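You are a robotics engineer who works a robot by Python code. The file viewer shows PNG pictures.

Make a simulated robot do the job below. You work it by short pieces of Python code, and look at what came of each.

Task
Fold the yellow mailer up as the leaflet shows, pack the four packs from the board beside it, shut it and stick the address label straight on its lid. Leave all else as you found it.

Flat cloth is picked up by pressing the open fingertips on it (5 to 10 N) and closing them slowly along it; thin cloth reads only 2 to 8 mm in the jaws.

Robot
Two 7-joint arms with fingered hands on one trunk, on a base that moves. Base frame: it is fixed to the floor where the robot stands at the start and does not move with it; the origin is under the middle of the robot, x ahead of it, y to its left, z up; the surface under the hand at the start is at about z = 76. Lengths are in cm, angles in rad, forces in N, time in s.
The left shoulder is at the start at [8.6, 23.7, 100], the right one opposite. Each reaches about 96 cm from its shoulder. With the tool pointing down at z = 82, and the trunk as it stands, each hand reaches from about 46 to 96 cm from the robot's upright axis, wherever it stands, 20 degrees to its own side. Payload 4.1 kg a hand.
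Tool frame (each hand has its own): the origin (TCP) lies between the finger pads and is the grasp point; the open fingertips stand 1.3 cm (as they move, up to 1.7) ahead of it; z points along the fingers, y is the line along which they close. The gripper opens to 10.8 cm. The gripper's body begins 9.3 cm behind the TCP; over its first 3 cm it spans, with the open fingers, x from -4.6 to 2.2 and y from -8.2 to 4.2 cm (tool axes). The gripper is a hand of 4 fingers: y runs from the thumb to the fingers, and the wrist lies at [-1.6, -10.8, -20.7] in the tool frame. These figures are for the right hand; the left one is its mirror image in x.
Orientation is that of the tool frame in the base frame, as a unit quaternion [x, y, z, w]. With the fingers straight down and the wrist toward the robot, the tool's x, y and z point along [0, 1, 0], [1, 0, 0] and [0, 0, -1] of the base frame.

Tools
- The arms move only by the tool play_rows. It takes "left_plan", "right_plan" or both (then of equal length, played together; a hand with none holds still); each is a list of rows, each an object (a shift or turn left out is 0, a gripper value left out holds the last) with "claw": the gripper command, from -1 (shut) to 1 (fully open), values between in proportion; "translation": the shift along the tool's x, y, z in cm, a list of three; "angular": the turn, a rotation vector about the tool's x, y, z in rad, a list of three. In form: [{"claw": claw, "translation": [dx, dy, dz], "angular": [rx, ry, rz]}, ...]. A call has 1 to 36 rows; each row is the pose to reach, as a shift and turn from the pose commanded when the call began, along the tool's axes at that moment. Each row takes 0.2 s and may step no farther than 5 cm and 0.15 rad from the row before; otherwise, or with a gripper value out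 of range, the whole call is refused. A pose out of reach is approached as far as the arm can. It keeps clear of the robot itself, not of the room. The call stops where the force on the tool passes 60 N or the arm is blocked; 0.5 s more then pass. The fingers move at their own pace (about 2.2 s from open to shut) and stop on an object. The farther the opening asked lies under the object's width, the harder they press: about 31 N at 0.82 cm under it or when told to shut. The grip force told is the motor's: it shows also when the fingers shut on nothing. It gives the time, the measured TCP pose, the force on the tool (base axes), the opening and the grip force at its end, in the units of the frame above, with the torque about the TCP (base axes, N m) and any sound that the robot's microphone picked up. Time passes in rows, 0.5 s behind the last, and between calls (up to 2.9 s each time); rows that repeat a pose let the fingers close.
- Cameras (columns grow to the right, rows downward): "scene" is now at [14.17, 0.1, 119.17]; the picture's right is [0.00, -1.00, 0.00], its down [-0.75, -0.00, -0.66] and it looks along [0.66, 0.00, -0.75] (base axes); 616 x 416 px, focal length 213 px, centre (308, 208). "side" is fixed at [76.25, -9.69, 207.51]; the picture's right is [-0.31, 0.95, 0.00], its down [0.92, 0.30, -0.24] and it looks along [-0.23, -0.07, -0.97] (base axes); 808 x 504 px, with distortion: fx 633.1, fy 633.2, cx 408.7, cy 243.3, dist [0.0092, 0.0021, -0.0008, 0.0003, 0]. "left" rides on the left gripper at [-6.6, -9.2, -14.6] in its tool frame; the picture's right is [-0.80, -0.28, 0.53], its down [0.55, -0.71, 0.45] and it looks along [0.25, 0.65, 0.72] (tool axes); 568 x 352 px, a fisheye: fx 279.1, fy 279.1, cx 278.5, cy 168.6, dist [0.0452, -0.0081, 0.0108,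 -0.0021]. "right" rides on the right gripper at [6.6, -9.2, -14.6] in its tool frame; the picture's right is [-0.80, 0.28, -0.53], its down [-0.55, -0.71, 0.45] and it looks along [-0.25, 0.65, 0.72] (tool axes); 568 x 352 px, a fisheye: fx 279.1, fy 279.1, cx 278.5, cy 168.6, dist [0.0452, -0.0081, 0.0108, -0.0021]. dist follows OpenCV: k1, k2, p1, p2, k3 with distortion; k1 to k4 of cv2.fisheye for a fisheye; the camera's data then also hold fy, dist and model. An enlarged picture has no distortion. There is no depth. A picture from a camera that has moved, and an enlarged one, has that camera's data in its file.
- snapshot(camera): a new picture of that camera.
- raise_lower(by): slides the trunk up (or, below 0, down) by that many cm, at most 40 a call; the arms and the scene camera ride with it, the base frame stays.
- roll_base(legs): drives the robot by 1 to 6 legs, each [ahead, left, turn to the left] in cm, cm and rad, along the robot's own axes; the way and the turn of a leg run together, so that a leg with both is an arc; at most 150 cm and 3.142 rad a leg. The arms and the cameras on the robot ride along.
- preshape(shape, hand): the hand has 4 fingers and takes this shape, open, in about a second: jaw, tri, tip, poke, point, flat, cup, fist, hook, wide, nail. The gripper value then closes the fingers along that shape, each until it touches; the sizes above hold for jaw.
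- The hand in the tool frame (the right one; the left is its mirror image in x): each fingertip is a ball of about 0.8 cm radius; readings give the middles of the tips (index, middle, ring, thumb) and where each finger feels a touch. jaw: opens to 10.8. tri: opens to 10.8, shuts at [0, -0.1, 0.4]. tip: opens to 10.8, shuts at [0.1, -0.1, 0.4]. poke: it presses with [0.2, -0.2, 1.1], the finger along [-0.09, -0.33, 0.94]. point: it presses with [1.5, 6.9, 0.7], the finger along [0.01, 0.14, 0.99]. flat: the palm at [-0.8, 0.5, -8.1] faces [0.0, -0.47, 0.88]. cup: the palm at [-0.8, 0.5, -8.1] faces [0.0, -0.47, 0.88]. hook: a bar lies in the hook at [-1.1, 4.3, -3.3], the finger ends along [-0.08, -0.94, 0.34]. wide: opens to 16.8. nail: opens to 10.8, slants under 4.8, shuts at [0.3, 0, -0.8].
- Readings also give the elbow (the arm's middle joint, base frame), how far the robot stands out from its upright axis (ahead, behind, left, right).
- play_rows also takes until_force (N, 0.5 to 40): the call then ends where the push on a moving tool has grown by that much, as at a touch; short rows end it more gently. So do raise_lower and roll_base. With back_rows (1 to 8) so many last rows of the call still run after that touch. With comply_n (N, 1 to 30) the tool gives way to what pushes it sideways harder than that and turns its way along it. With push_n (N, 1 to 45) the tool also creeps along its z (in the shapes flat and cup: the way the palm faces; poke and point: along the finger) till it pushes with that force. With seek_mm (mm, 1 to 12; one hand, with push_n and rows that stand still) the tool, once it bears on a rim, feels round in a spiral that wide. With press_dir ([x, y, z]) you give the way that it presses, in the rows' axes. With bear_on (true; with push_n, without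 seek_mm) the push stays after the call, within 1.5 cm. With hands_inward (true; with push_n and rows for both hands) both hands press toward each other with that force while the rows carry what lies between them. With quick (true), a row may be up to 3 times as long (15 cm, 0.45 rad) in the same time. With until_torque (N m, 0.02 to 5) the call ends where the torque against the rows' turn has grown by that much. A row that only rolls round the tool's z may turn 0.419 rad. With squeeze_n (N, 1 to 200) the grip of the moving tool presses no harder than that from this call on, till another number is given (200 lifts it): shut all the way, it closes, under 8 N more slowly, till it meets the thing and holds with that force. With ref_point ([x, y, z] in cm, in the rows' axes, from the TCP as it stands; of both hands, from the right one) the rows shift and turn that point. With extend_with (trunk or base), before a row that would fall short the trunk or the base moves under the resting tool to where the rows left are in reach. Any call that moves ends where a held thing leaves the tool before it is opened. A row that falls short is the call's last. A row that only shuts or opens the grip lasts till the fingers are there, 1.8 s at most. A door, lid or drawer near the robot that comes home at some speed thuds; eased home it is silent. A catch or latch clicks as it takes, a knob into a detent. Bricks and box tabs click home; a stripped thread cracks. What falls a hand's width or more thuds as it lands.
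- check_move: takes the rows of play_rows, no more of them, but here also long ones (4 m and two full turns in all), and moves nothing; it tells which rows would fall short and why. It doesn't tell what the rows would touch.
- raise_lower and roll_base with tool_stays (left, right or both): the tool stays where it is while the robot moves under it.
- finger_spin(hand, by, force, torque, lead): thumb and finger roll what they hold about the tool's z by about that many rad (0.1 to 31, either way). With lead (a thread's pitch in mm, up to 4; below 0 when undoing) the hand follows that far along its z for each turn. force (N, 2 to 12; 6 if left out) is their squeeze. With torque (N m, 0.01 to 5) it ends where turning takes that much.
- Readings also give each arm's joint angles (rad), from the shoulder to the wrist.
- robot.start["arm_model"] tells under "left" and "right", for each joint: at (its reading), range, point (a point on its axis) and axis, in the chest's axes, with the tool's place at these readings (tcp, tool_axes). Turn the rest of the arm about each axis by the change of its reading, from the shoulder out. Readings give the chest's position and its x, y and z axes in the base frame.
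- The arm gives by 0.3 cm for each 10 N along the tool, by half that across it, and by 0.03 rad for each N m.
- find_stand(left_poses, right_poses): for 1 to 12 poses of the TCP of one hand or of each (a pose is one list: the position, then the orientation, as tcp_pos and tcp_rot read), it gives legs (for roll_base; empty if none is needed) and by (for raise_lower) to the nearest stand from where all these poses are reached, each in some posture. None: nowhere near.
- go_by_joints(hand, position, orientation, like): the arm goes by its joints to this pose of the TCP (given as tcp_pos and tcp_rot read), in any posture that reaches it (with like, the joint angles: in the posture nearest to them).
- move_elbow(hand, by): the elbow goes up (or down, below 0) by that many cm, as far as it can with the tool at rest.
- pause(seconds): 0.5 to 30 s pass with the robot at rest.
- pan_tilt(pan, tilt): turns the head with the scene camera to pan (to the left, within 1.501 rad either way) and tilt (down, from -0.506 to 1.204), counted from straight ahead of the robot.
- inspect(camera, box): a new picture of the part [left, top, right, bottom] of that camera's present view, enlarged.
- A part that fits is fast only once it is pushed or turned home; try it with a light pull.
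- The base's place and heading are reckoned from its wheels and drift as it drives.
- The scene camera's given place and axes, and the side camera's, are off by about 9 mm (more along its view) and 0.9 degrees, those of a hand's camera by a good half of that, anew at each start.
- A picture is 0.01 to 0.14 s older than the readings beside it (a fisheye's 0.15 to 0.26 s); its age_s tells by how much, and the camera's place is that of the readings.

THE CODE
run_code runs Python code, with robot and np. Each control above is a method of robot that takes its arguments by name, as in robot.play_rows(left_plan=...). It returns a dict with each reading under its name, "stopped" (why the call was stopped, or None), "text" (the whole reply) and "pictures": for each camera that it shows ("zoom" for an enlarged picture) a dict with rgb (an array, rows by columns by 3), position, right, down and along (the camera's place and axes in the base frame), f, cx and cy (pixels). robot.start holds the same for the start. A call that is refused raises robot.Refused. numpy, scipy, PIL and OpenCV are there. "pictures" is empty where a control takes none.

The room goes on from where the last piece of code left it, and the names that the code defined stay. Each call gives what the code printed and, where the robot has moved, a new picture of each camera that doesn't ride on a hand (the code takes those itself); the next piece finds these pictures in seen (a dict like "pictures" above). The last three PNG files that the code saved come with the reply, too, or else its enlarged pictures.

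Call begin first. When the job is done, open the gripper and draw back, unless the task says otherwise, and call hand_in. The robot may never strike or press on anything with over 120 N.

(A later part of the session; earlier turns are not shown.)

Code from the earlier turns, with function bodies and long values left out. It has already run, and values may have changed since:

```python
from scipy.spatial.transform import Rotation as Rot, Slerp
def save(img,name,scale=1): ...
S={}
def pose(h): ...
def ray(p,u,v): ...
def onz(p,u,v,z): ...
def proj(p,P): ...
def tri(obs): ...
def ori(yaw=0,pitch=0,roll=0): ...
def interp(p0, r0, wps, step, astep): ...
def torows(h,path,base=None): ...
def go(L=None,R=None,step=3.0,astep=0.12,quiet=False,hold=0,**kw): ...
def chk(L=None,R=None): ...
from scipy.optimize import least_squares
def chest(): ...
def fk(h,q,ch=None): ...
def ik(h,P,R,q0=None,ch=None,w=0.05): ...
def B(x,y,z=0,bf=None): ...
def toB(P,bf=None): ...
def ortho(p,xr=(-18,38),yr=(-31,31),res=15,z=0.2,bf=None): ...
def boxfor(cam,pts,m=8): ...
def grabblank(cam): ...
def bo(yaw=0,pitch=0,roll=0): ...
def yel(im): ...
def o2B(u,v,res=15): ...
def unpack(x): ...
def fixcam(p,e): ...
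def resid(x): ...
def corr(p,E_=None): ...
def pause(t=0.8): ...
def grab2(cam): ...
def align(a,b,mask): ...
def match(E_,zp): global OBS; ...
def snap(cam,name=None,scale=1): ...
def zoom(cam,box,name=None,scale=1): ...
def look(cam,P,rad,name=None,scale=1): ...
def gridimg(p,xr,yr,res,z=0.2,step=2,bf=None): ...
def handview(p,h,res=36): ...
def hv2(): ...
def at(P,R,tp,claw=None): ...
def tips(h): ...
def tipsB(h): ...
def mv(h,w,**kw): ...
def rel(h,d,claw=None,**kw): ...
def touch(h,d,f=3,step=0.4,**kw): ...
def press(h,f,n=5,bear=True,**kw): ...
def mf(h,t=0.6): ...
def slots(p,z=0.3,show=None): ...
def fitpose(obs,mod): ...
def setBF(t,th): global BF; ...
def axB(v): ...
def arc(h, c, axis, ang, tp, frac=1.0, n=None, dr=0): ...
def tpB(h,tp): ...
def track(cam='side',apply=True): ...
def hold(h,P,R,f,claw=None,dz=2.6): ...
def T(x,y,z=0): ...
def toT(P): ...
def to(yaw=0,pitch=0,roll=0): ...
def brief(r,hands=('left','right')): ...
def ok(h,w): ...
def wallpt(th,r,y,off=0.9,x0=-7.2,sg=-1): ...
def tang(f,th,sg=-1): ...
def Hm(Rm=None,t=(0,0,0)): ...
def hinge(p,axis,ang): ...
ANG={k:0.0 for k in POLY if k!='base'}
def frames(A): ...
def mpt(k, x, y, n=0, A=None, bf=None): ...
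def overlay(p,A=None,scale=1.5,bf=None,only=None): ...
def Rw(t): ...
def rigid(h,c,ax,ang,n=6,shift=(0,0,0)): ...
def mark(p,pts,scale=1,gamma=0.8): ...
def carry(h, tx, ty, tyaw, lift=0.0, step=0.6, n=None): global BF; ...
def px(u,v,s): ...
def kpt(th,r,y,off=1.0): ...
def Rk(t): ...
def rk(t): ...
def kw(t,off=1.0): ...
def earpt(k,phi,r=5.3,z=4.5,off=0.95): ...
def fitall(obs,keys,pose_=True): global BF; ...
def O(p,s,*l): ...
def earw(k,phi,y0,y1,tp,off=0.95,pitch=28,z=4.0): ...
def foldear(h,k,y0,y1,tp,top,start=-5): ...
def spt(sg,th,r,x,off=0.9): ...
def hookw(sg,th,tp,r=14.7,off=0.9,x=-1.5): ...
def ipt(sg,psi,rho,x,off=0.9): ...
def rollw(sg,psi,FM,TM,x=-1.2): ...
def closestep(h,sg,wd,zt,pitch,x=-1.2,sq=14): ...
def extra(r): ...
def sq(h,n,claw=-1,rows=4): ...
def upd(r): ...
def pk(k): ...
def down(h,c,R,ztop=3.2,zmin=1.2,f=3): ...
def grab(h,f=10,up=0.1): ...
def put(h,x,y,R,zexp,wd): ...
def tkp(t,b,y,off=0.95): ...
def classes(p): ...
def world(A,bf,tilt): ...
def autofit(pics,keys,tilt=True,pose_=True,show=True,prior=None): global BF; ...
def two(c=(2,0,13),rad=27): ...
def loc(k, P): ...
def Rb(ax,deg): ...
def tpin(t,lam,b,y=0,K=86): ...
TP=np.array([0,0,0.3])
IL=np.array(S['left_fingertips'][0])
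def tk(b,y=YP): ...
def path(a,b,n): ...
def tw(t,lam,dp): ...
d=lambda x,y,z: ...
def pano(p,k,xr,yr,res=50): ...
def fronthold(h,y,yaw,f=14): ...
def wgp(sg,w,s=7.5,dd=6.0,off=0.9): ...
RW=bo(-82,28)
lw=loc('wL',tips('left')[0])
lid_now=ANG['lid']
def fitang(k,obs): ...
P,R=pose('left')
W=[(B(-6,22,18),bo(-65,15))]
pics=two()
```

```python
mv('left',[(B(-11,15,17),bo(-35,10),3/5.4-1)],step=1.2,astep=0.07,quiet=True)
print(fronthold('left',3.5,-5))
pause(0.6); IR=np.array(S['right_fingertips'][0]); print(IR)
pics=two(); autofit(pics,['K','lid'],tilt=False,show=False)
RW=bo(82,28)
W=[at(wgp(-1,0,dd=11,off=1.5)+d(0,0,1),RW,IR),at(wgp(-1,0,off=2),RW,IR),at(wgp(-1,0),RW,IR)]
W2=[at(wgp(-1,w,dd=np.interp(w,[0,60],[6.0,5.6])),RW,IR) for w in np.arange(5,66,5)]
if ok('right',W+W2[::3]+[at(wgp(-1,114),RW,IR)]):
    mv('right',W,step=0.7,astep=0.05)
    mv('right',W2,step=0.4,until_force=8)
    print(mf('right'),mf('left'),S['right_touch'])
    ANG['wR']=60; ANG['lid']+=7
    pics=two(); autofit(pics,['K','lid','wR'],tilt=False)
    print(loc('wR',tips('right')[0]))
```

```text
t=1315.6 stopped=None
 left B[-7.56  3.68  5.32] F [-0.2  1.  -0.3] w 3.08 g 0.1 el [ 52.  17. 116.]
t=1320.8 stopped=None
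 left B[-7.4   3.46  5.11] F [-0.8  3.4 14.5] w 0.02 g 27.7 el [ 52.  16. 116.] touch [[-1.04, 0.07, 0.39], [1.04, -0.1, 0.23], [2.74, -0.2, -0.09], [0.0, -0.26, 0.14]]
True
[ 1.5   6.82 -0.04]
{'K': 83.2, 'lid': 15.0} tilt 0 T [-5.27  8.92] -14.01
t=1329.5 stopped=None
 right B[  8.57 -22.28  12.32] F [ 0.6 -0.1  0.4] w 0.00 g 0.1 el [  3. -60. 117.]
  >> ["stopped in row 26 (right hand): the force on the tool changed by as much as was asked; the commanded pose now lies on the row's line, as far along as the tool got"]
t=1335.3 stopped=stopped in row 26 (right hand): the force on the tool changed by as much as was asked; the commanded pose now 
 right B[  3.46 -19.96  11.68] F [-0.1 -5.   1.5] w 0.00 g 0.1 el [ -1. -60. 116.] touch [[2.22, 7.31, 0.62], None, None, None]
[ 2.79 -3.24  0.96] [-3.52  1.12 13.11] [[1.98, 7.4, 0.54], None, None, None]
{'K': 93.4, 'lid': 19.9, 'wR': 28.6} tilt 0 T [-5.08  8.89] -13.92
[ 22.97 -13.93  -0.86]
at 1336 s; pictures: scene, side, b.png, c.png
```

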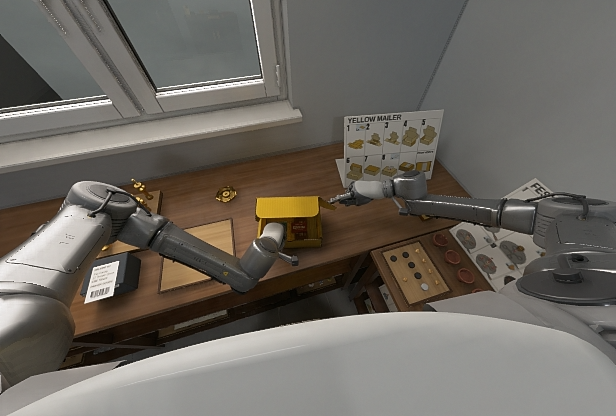

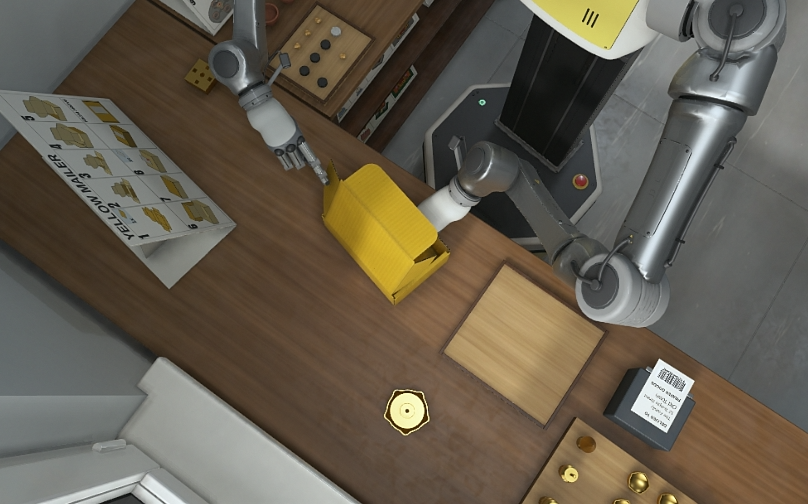

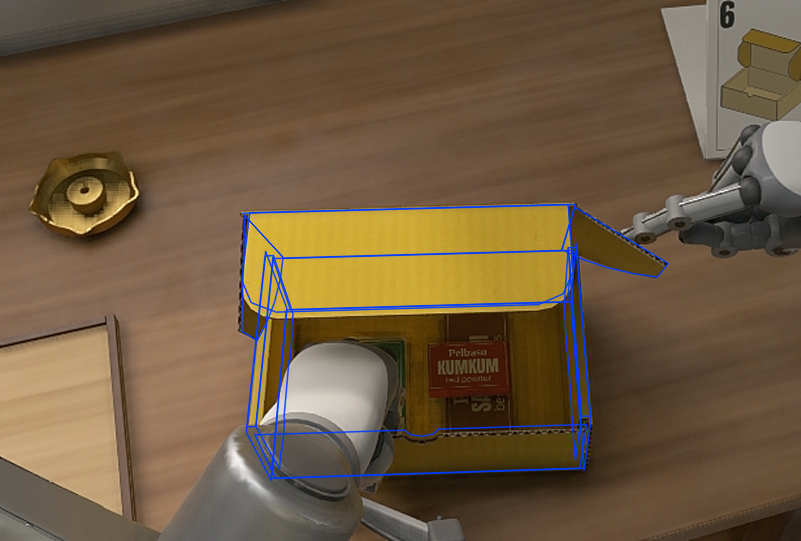

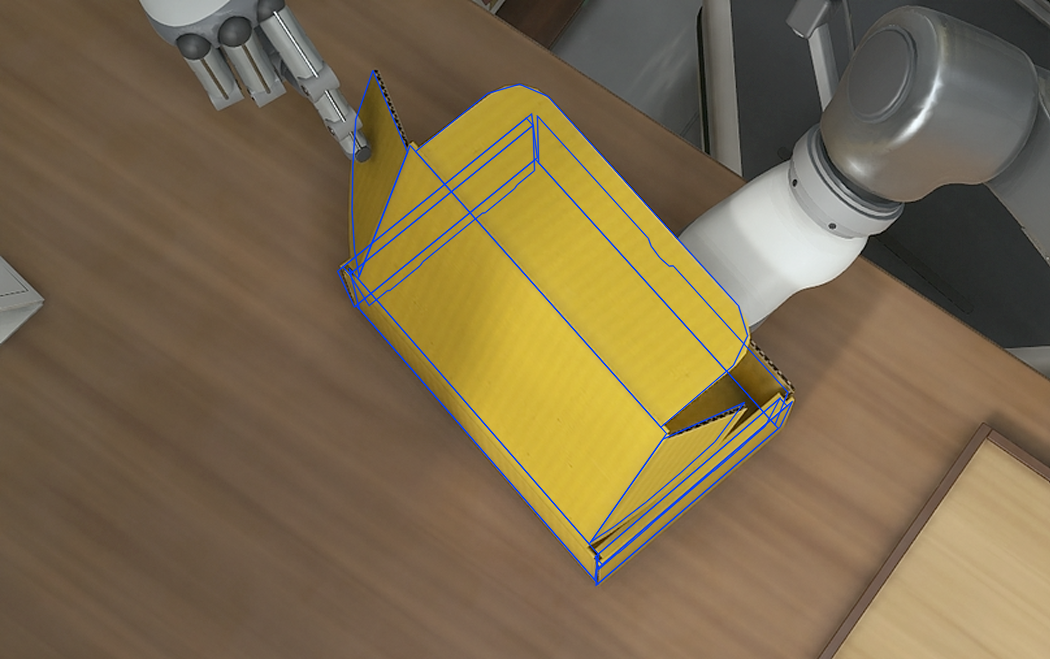

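```python
P,R=pose('right')
mv('right',[(P+d(2,-1.5,0.3),R),(P+d(6.5,-3,1),R)],step=0.4)
pause(0.8)
ANG.update(K=85,lid=14,wR=12)
pics=two()+[look('left',B(4,-9,13),12)]; autofit(pics,['K','lid','wR','wL'],tilt=False)
```

```text
t=1340.8 stopped=None
 right B[  9.69 -22.88  12.7 ] F [-0.3  0.2 -1.3] w 10.39 g 0.2 el [  4. -60. 117.]
{'K': 88.6, 'lid': 18.1, 'wR': 14.1, 'wL': 85.0} tilt 0 T [-5.08  8.85] -14.39
at 1342 s; pictures: scene, side, b.png, c.png, a.png
```

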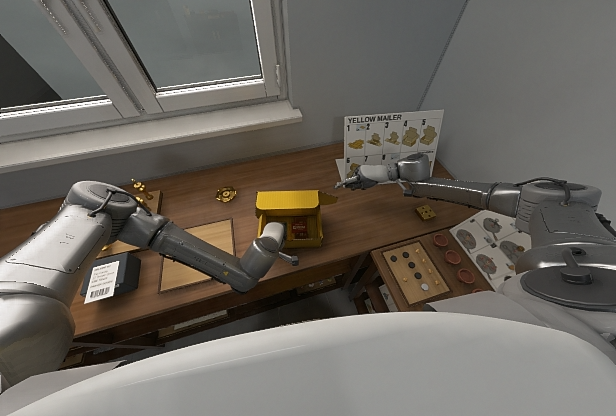

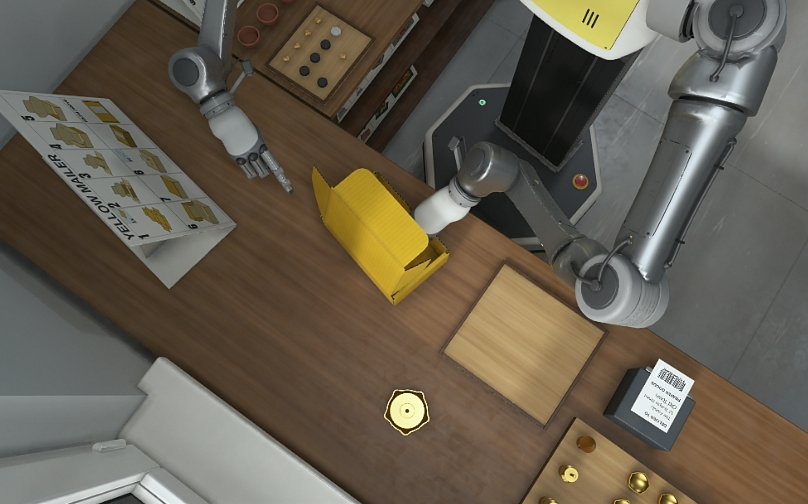

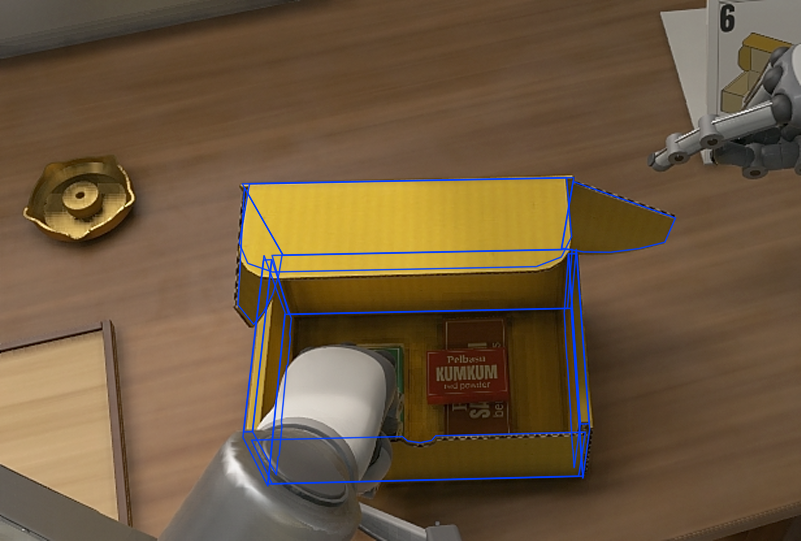

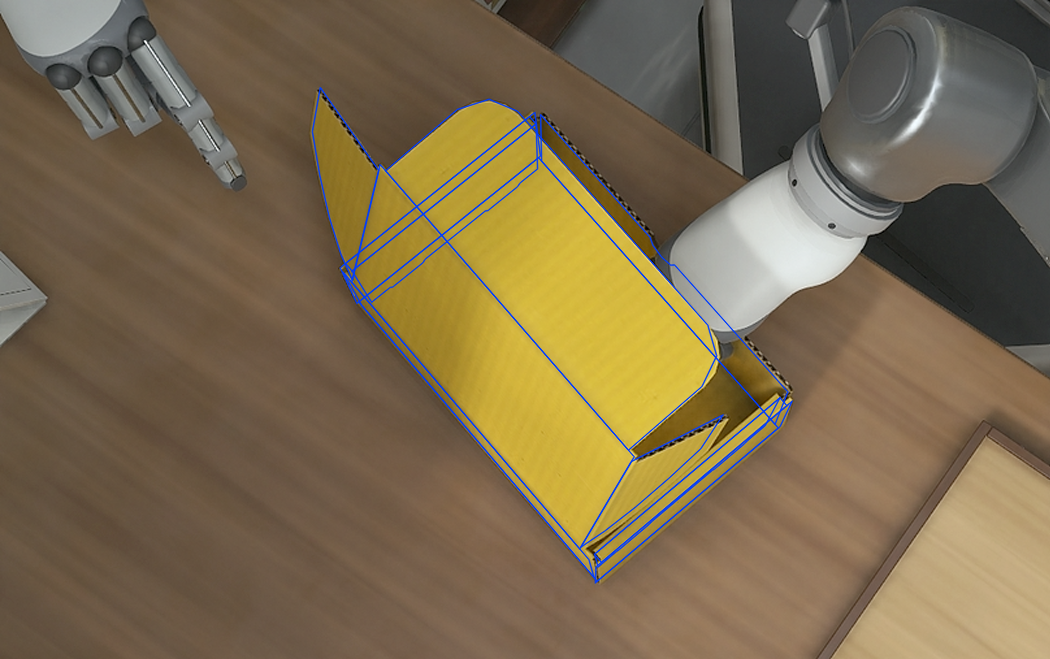

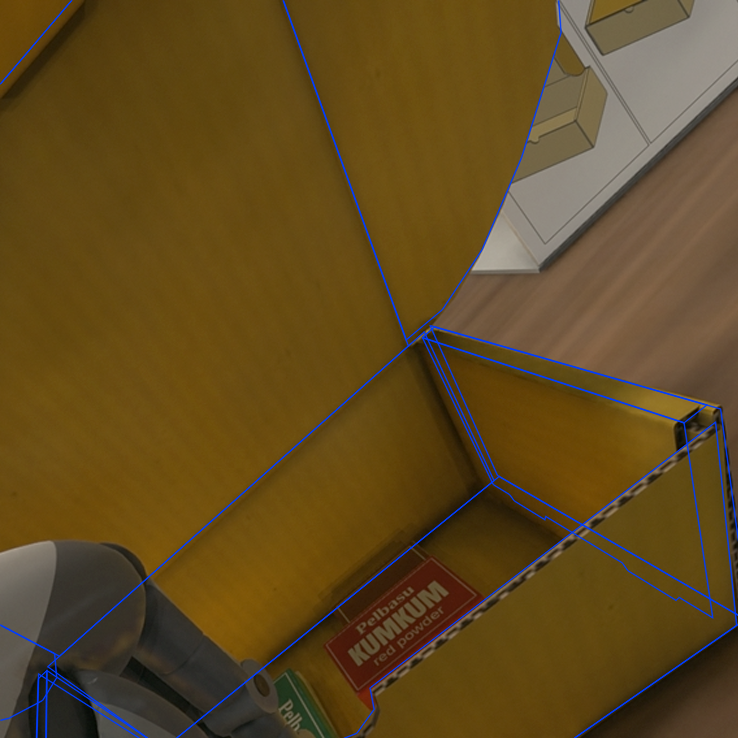

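```python
def wingR(w,lam,K=86,tilt=35,rot=None):
    A=dict(ANG); A.update(K=K,lid=lam+90-K,wR=w if rot is None else rot)
    o=mpt('wR',23,-12,0,A); es=mpt('wR',24,-12,0,A)-o; ed=mpt('wR',23,-13,0,A)-o; n=-(mpt('wR',23,-12,1,A)-o)
    z=-(np.cos(np.radians(tilt))*ed+np.sin(np.radians(tilt))*es); return Rot.from_matrix(np.c_[np.cross(n,z),n,z])
def wpin(w,lam,K,s=8.3,dd=5.4):
    A=dict(ANG); A.update(K=K,lid=lam+90-K,wR=w); return mpt('wR',15.05+s,-(10.25+dd),0,A)
mv('right',[(pose('right')[0]+d(-3,-5,5),pose('right')[1])],step=1.0,quiet=True)
r=upd(robot.preshape(shape='tri',hand='right'))
lam0=ANG['K']+ANG['lid']-90; K0=ANG['K']; w0=ANG['wR']
Rw=wingR(w0,lam0,K0); Pw=wpin(w0,lam0,K0); zt=Rw.apply([0,0,1])
W=[at(Pw-zt*9,Rw,TP,3/5.4-1),at(Pw-zt*4,Rw,TP),at(Pw,Rw,TP)]
W2=[at(wpin(40,10,86),wingR(40,10,rot=42),TP),at(wpin(76,9,86),wingR(76,9,rot=56),TP)]
print(toB(Pw),toB(W2[1][0]+W2[1][1].apply([-1.6,-10.8,-20.7])),toB(W2[1][0]+W2[1][1].apply([6.6,-9.2,-14.6])))
print(ok('right',W+W2))
```

```text
[  3.73 -15.49  15.61] [-21.21 -12.74  22.72] [-12.88  -8.64  27.29]
True
at 1345 s; pictures: scene, side
```

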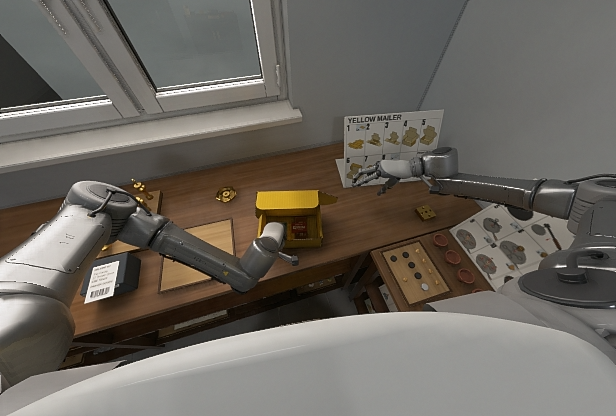

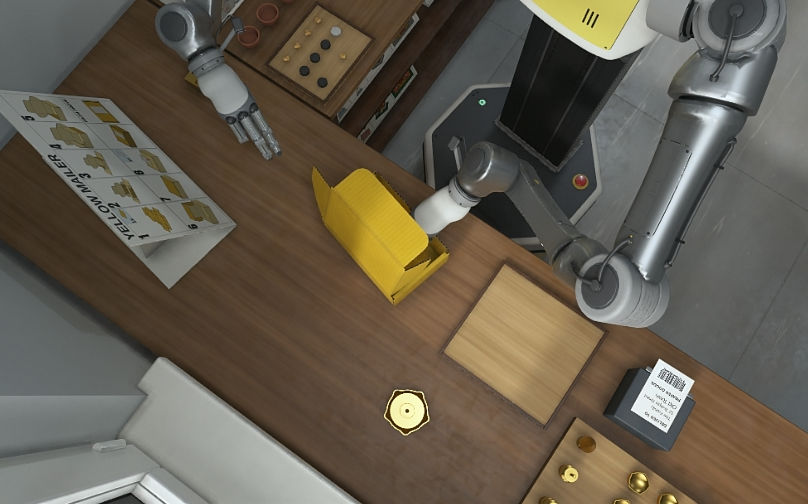

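```python
P,R=pose('right')
from scipy.spatial.transform import Slerp
sl=Slerp([0,1],Rot.concatenate([R,Rw])); good=True
for f in(0.33,0.66,1.0):
    r=mv('right',[(P+(W[0][0]-P)*f,sl(f),3/5.4-1)],step=1.0,astep=0.07)
    if S['right_elbow'][2]<96 or r['stopped']: good=False; break
if good:
    mv('right',W[1],step=0.7); mv('right',W[2],step=0.4,until_force=3)
    pause(0.6); print([loc('wR',p) for p in tips('right')])
    p2=look('scene',Pw,12,'b.png',1.2); ps=look('side',Pw,14,'c.png',1.0)
```

```text
t=1346.7 stopped=None
 right B[  4.77 -26.21  18.52] F [-0.2 -0.6  0.5] w 3.05 g 0.0 el [ -8. -60. 118.]
t=1348.8 stopped=None
 right B[  2.52 -24.61  19.27] F [ 0.3  0.6 -0.2] w 3.03 g 0.1 el [-15. -55. 111.]
t=1350.9 stopped=None
 right B[  0.43 -22.79  20.19] F [-0.7 -0.1 -0.7] w 3.03 g 0.1 el [-19. -41. 101.]
t=1353.0 stopped=None
 right B[  2.32 -19.04  17.71] F [-0.4 -0.7 -0.4] w 3.03 g 0.0 el [-16. -39.  98.]
t=1355.7 stopped=None
 right B[  3.39 -15.62  15.78] F [ 0.  -0.3  0. ] w 3.03 g 0.0 el [-13. -36.  97.]
[array([ 24.1 , -14.95,  -2.05]), array([ 22.61, -16.1 ,  -1.93]), array([ 24.88, -22.3 ,   0.98]), array([ 23.34, -15.68,   2.56])]
at 1356 s; pictures: scene, side, b.png, c.png
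```

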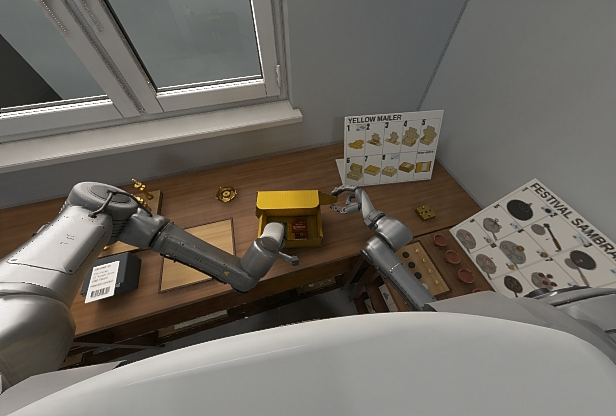

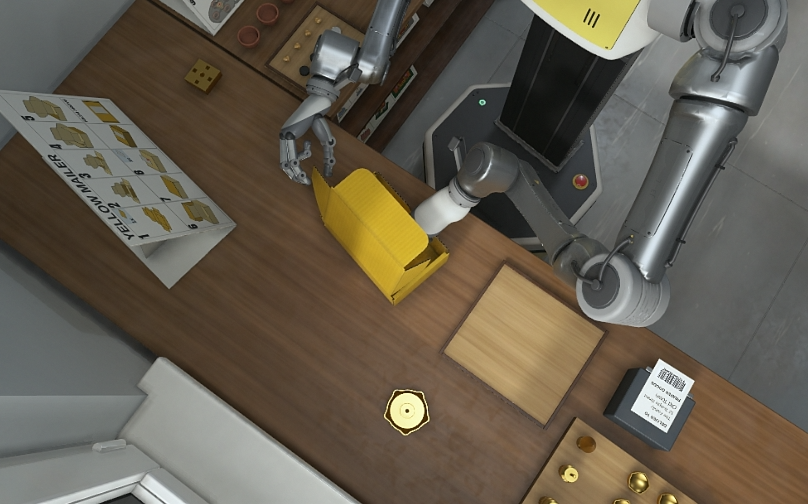

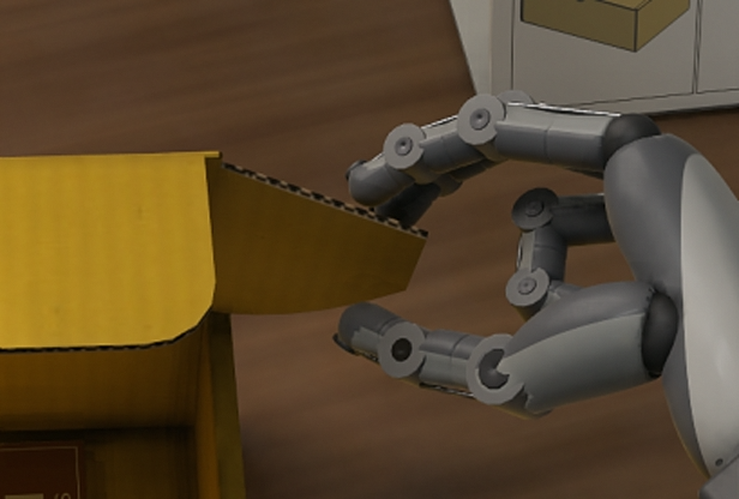

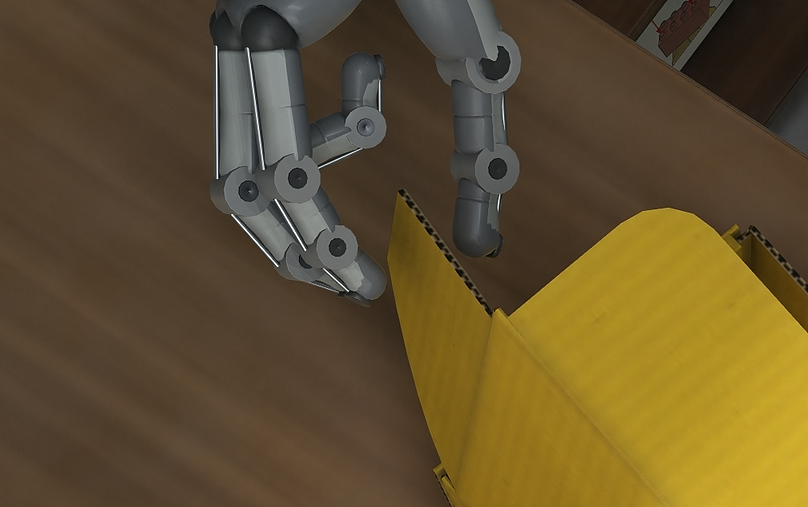

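```python
rel('right',(0.25,0.1,0),quiet=True)
r=upd(robot.play_rows(right_plan=[{'claw':-1}]*5,squeeze_n=16)); brief(r,('right',))
def wpath(a,b,n):
    out=[]
    for i in range(1,n+1):
        w,lam,K,rot=np.array(a)+(np.array(b)-np.array(a))*i/n
        out.append(at(wpin(w,lam,K),wingR(w,lam,K,rot=rot),TP))
    return out
r=mv('right',wpath((w0,lam0,K0,w0),(26,14,88,36),5)+wpath((26,14,88,36),(44,10,87,44),6),step=0.25,astep=0.04,until_force=12)
print(mf('right'),mf('left'),S['right_touch'])
ANG.update(K=87,lid=13,wR=42)
pics=two()+[look('left',B(4,-9,13),12)]; autofit(pics,['K','lid','wR'],tilt=False)
```

```text
t=1359.5 stopped=None
 right B[  3.78 -15.57  15.79] F [ 0.7 -0.3  0.2] w 0.00 g 16.3 el [-12. -36.  96.] touch [[0.91, -0.26, 0.39], [-0.84, -0.26, 0.31], None, [0.18, -0.49, 0.21]]
t=1363.9 stopped=None
 right B[  2.31 -14.26  15.68] F [-1.4 -3.1 -0.3] w 0.00 g 16.2 el [-12. -28.  94.] touch [[1.01, -0.07, 0.39], [-0.91, 0.16, 0.39], None, [0.2, -0.31, 0.33]]
[ 0.71 -2.82 -0.09] [-0.49  0.94 13.63] [[1.02, -0.08, 0.42], [-0.87, 0.1, 0.3], None, [0.19, -0.3, 0.35]]
{'K': 90.3, 'lid': 13.1, 'wR': 38.6} tilt 0 T [-4.99  8.82] -13.4
at 1365 s; pictures: scene, side, b.png, c.png, a.png
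```

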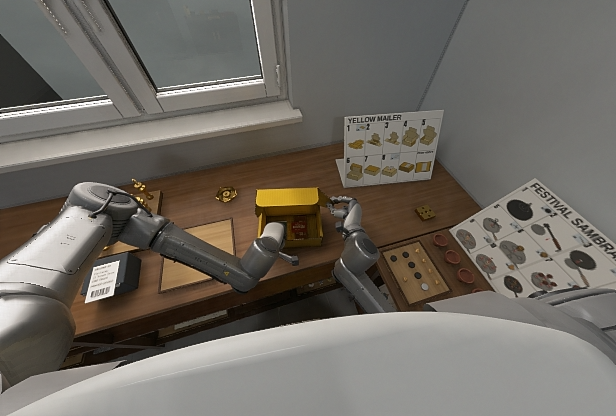

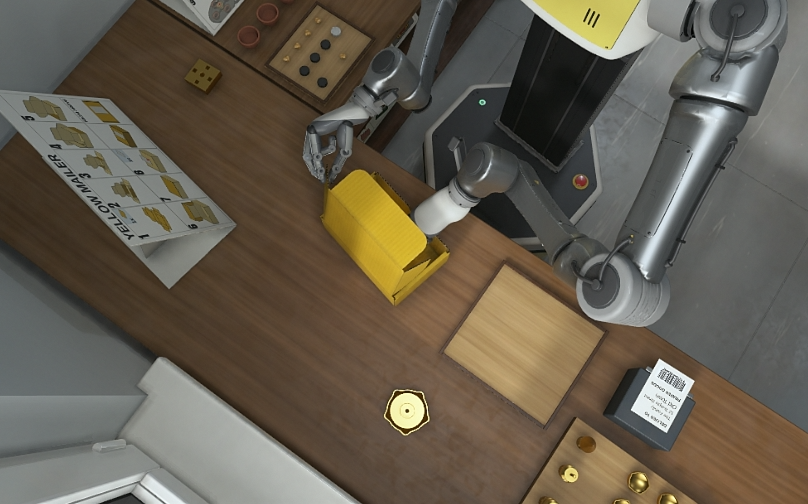

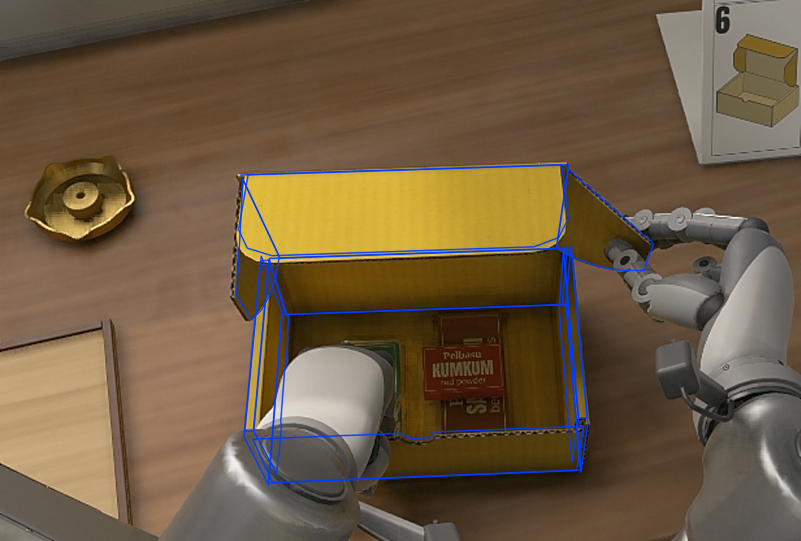

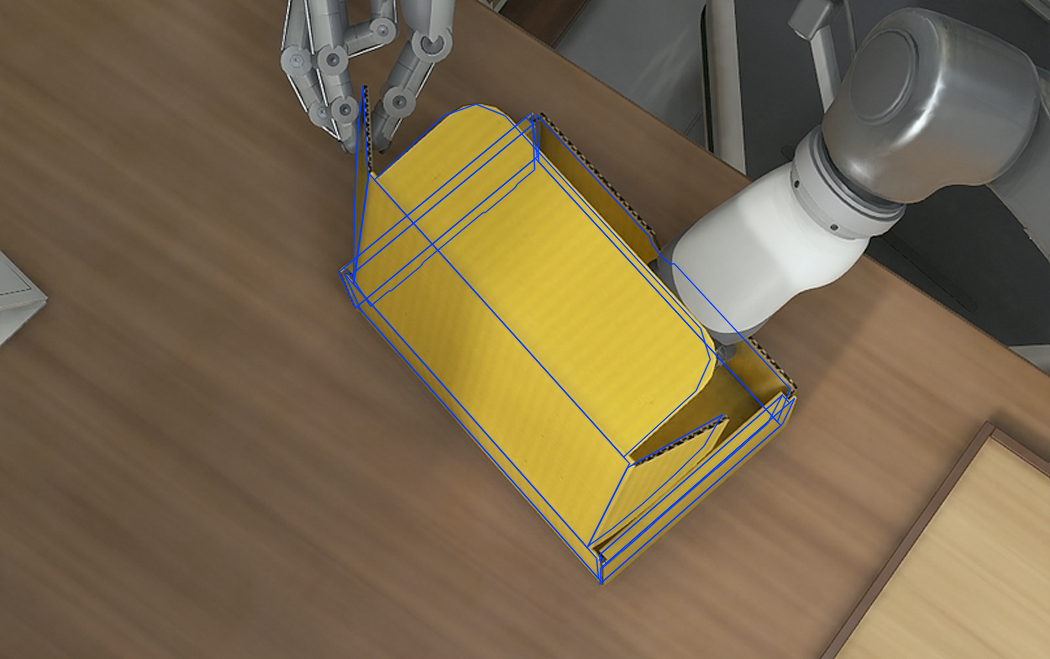

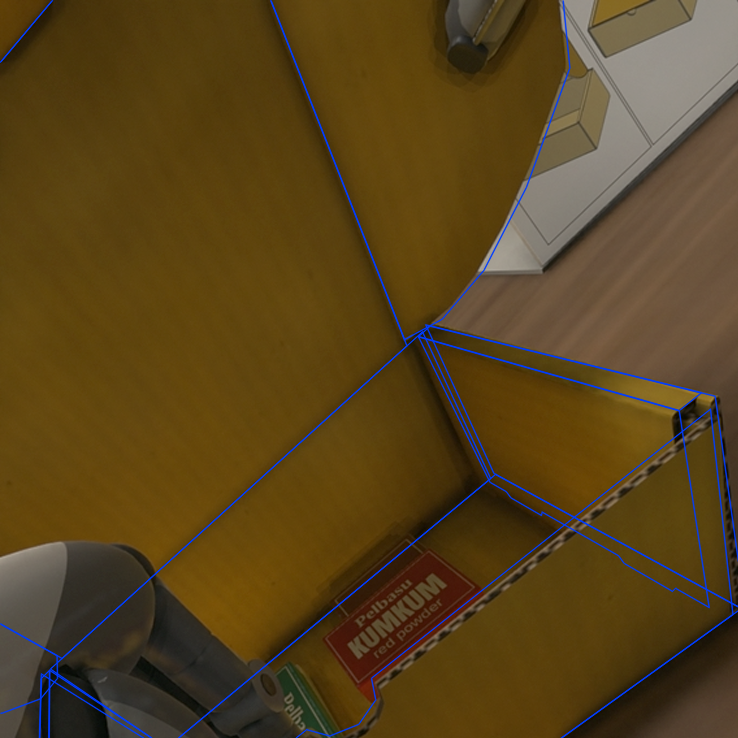

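```python
W=wpath((44,10,87,44),(82,9,87,60),12)
print(ok('right',W[::3]+[W[-1]]))
r=mv('right',W,step=0.3,astep=0.04,until_force=10)
print(mf('right'),mf('left'),S['right_touch'])
ANG.update(K=88,lid=12,wR=80)
pics=two()+[look('left',B(4,-9,13),12)]; autofit(pics,['K','lid','wR'],tilt=False)
```

```text
True
t=1368.8 stopped=None
 right B[  0.73 -11.19  15.63] F [-0.7 -4.1  0.8] w 0.00 g 16.1 el [ -8. -29.  94.] touch [[0.9, 0.1, 0.59], [-0.91, -0.1, 0.43], None, [0.02, -0.4, 0.2]]
[ 0.69 -3.68  0.26] [ 1.63  1.49 13.13] [[0.88, 0.1, 0.61], [-0.93, -0.12, 0.46], None, [0.03, -0.42, 0.15]]
{'K': 93.5, 'lid': 7.7, 'wR': 75.4} tilt 0 T [-4.58  9.09] -11.11
at 1370 s; pictures: scene, side, b.png, c.png, a.png
```

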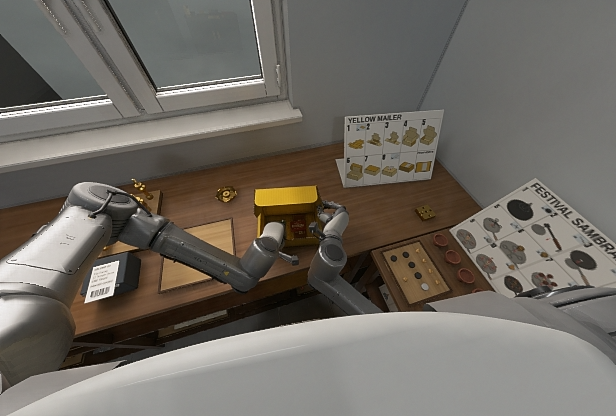

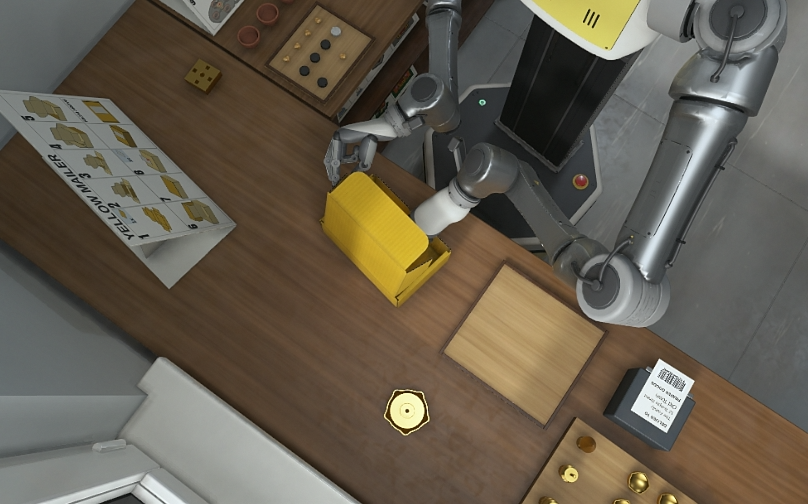

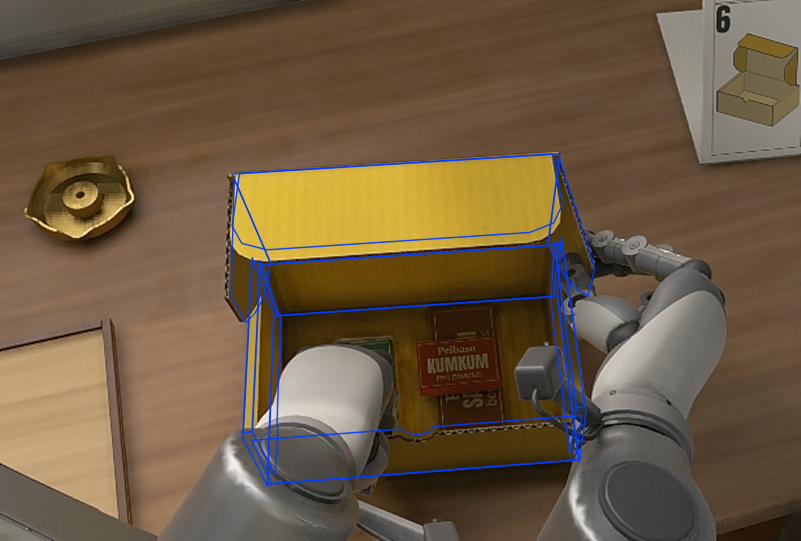

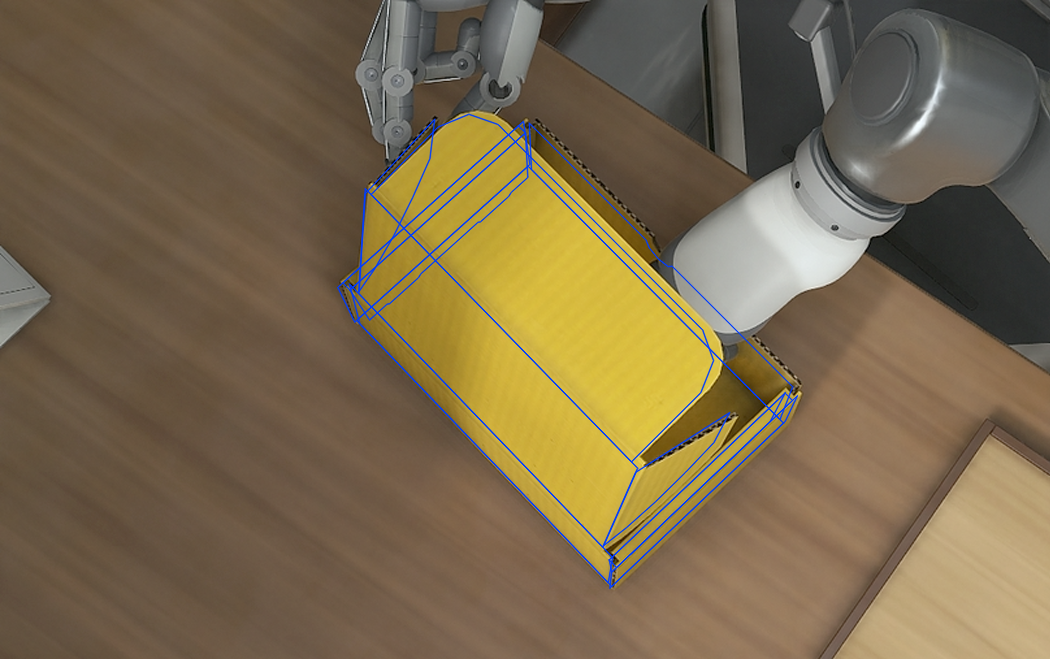

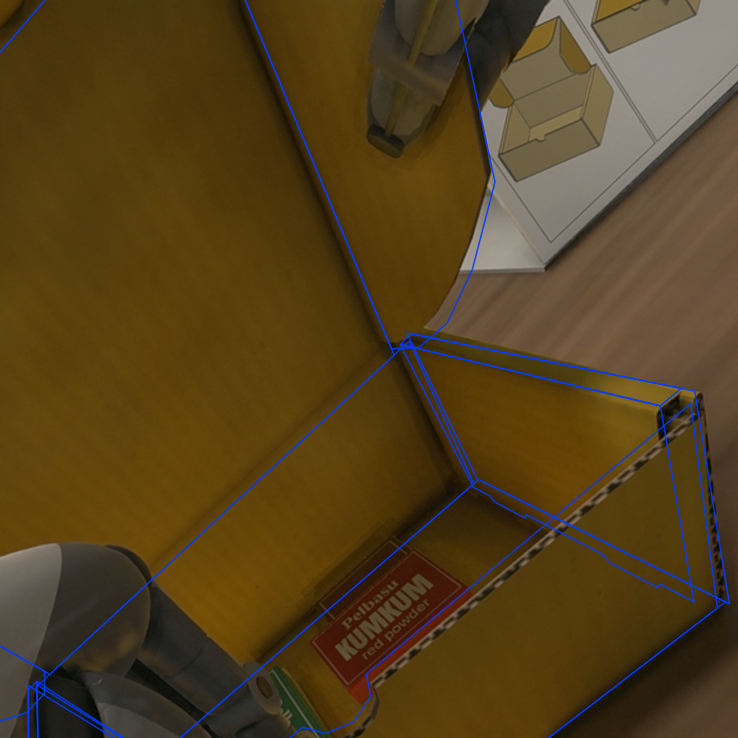

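```python
P,R=pose('right')
r=mv('right',[w_ for w_ in W[::-1][1:11]],step=0.35,astep=0.05)
print(mf('right'))
r=upd(robot.play_rows(right_plan=[{'claw':3.5/5.4-1}]*4))
P,R=pose('right'); zt=R.apply([0,0,1])
mv('right',[(P-zt*5,R)],step=0.7)
RW=bo(82,28)
P,R=pose('right'); sl=Slerp([0,1],Rot.concatenate([R,RW])); Pe=B(2,-27,18)
Wm=[(P+(Pe-P)*f+d(0,-3,2)*np.sin(np.pi*f),sl(f)) for f in(0.25,0.5,0.75,1)]
if ok('right',Wm): mv('right',Wm,step=1.0,astep=0.07)
r=upd(robot.preshape(shape='point',hand='right'))
pause(0.6); IR=np.array(S['right_fingertips'][0])
ANG.update(K=86,lid=15,wR=50); setBF((-0.3,-0.3),-2)
pics=two()+[look('left',B(4,-9,13),12)]; autofit(pics,['K','lid','wR'],tilt=False)
```

```text
t=1373.3 stopped=None
 right B[  0.92 -14.17  15.61] F [ 2.5  0.9 -0.5] w 0.00 g 16.5 el [-11. -36.  96.] touch [[0.96, -0.24, 0.35], [-0.96, -0.02, 0.33], None, [0.17, -0.39, 0.4]]
[0.76 1.72 0.39]
t=1378.5 stopped=None
 right B[ -2.54 -16.95  17.83] F [-0.2 -0.7  0.5] w 3.45 g 0.0 el [-15. -37.  98.]
t=1386.1 stopped=None
 right B[  2.09 -26.91  18.05] F [-0.2 -0.1  0.5] w 3.45 g 0.1 el [ -4. -54. 107.]
{'K': 90.0, 'lid': 16.3, 'wR': 42.7} tilt 0 T [-4.6   9.14] -11.47
at 1388 s; pictures: scene, side, b.png, c.png, a.png
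```

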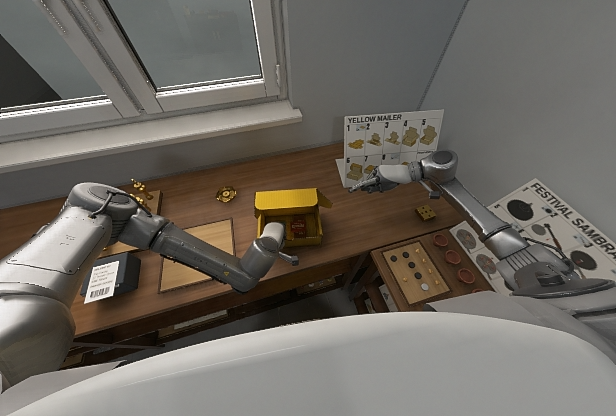

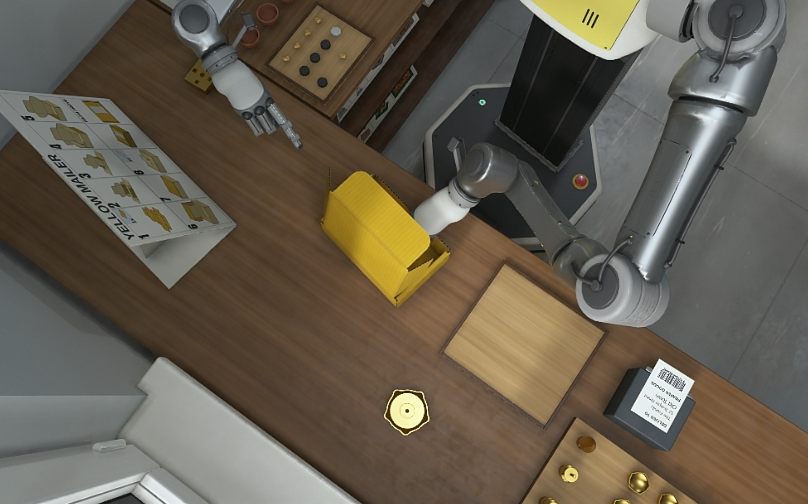

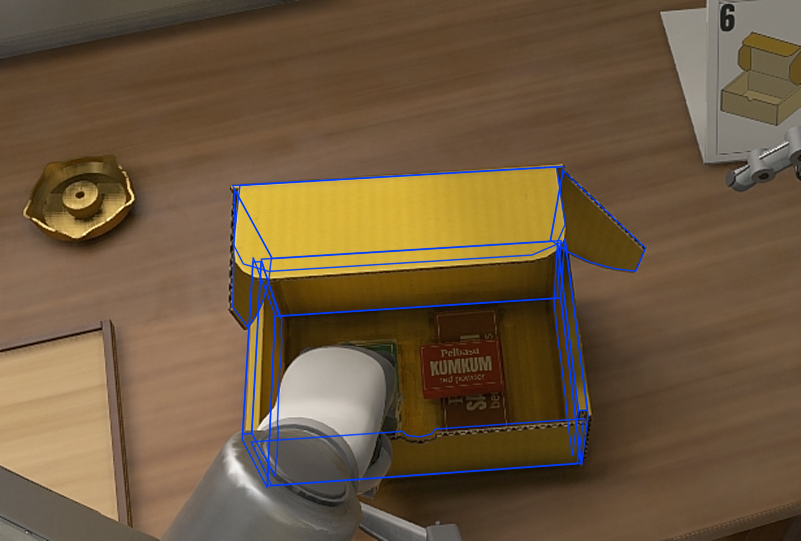

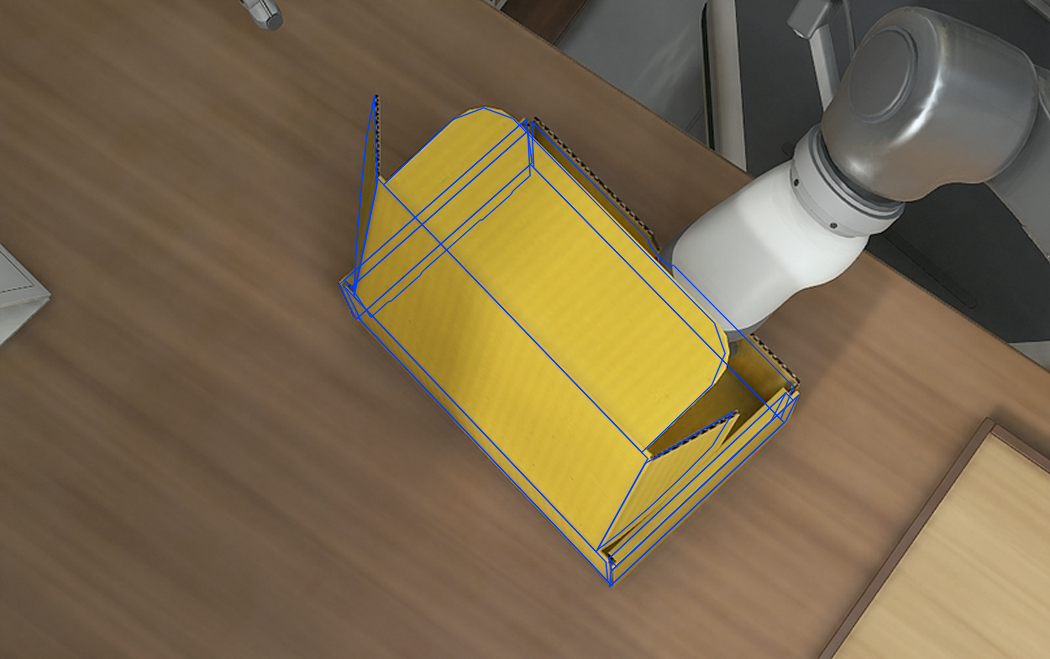

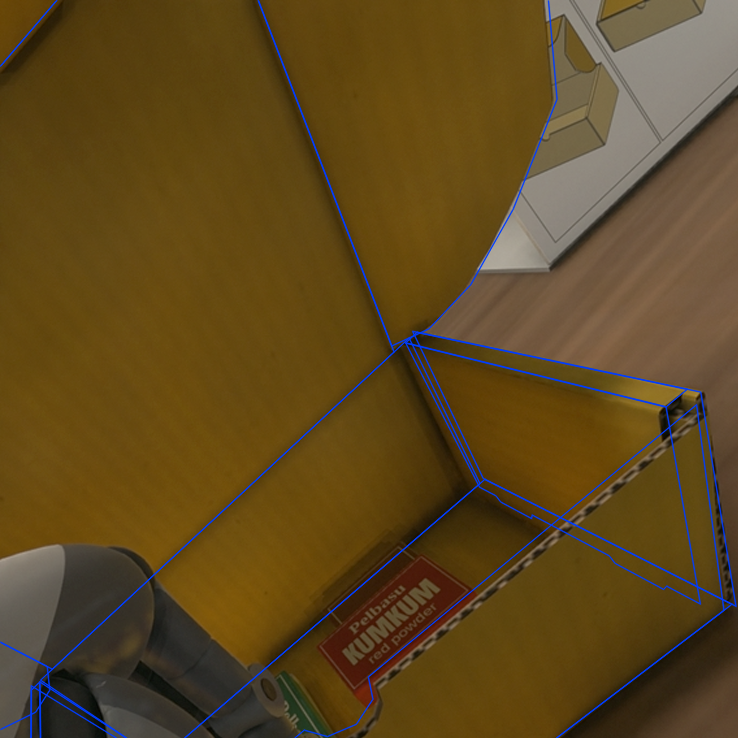

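```python
ANG['tuck']=70
autofit(pics,['K','lid','wR','F','wL'],tilt=True)
print(mf('left'),toB(pose('left')[0]))
```

```text
{'K': 90.8, 'lid': 15.0, 'wR': 42.3, 'F': 85.3, 'wL': 85.4} tilt 0.4 T [-4.55  9.15] -11.45
[ 1.92  2.34 13.51] [-7.39  3.52  4.84]
at 1389 s; pictures: scene, side, b.png, c.png, a.png
```

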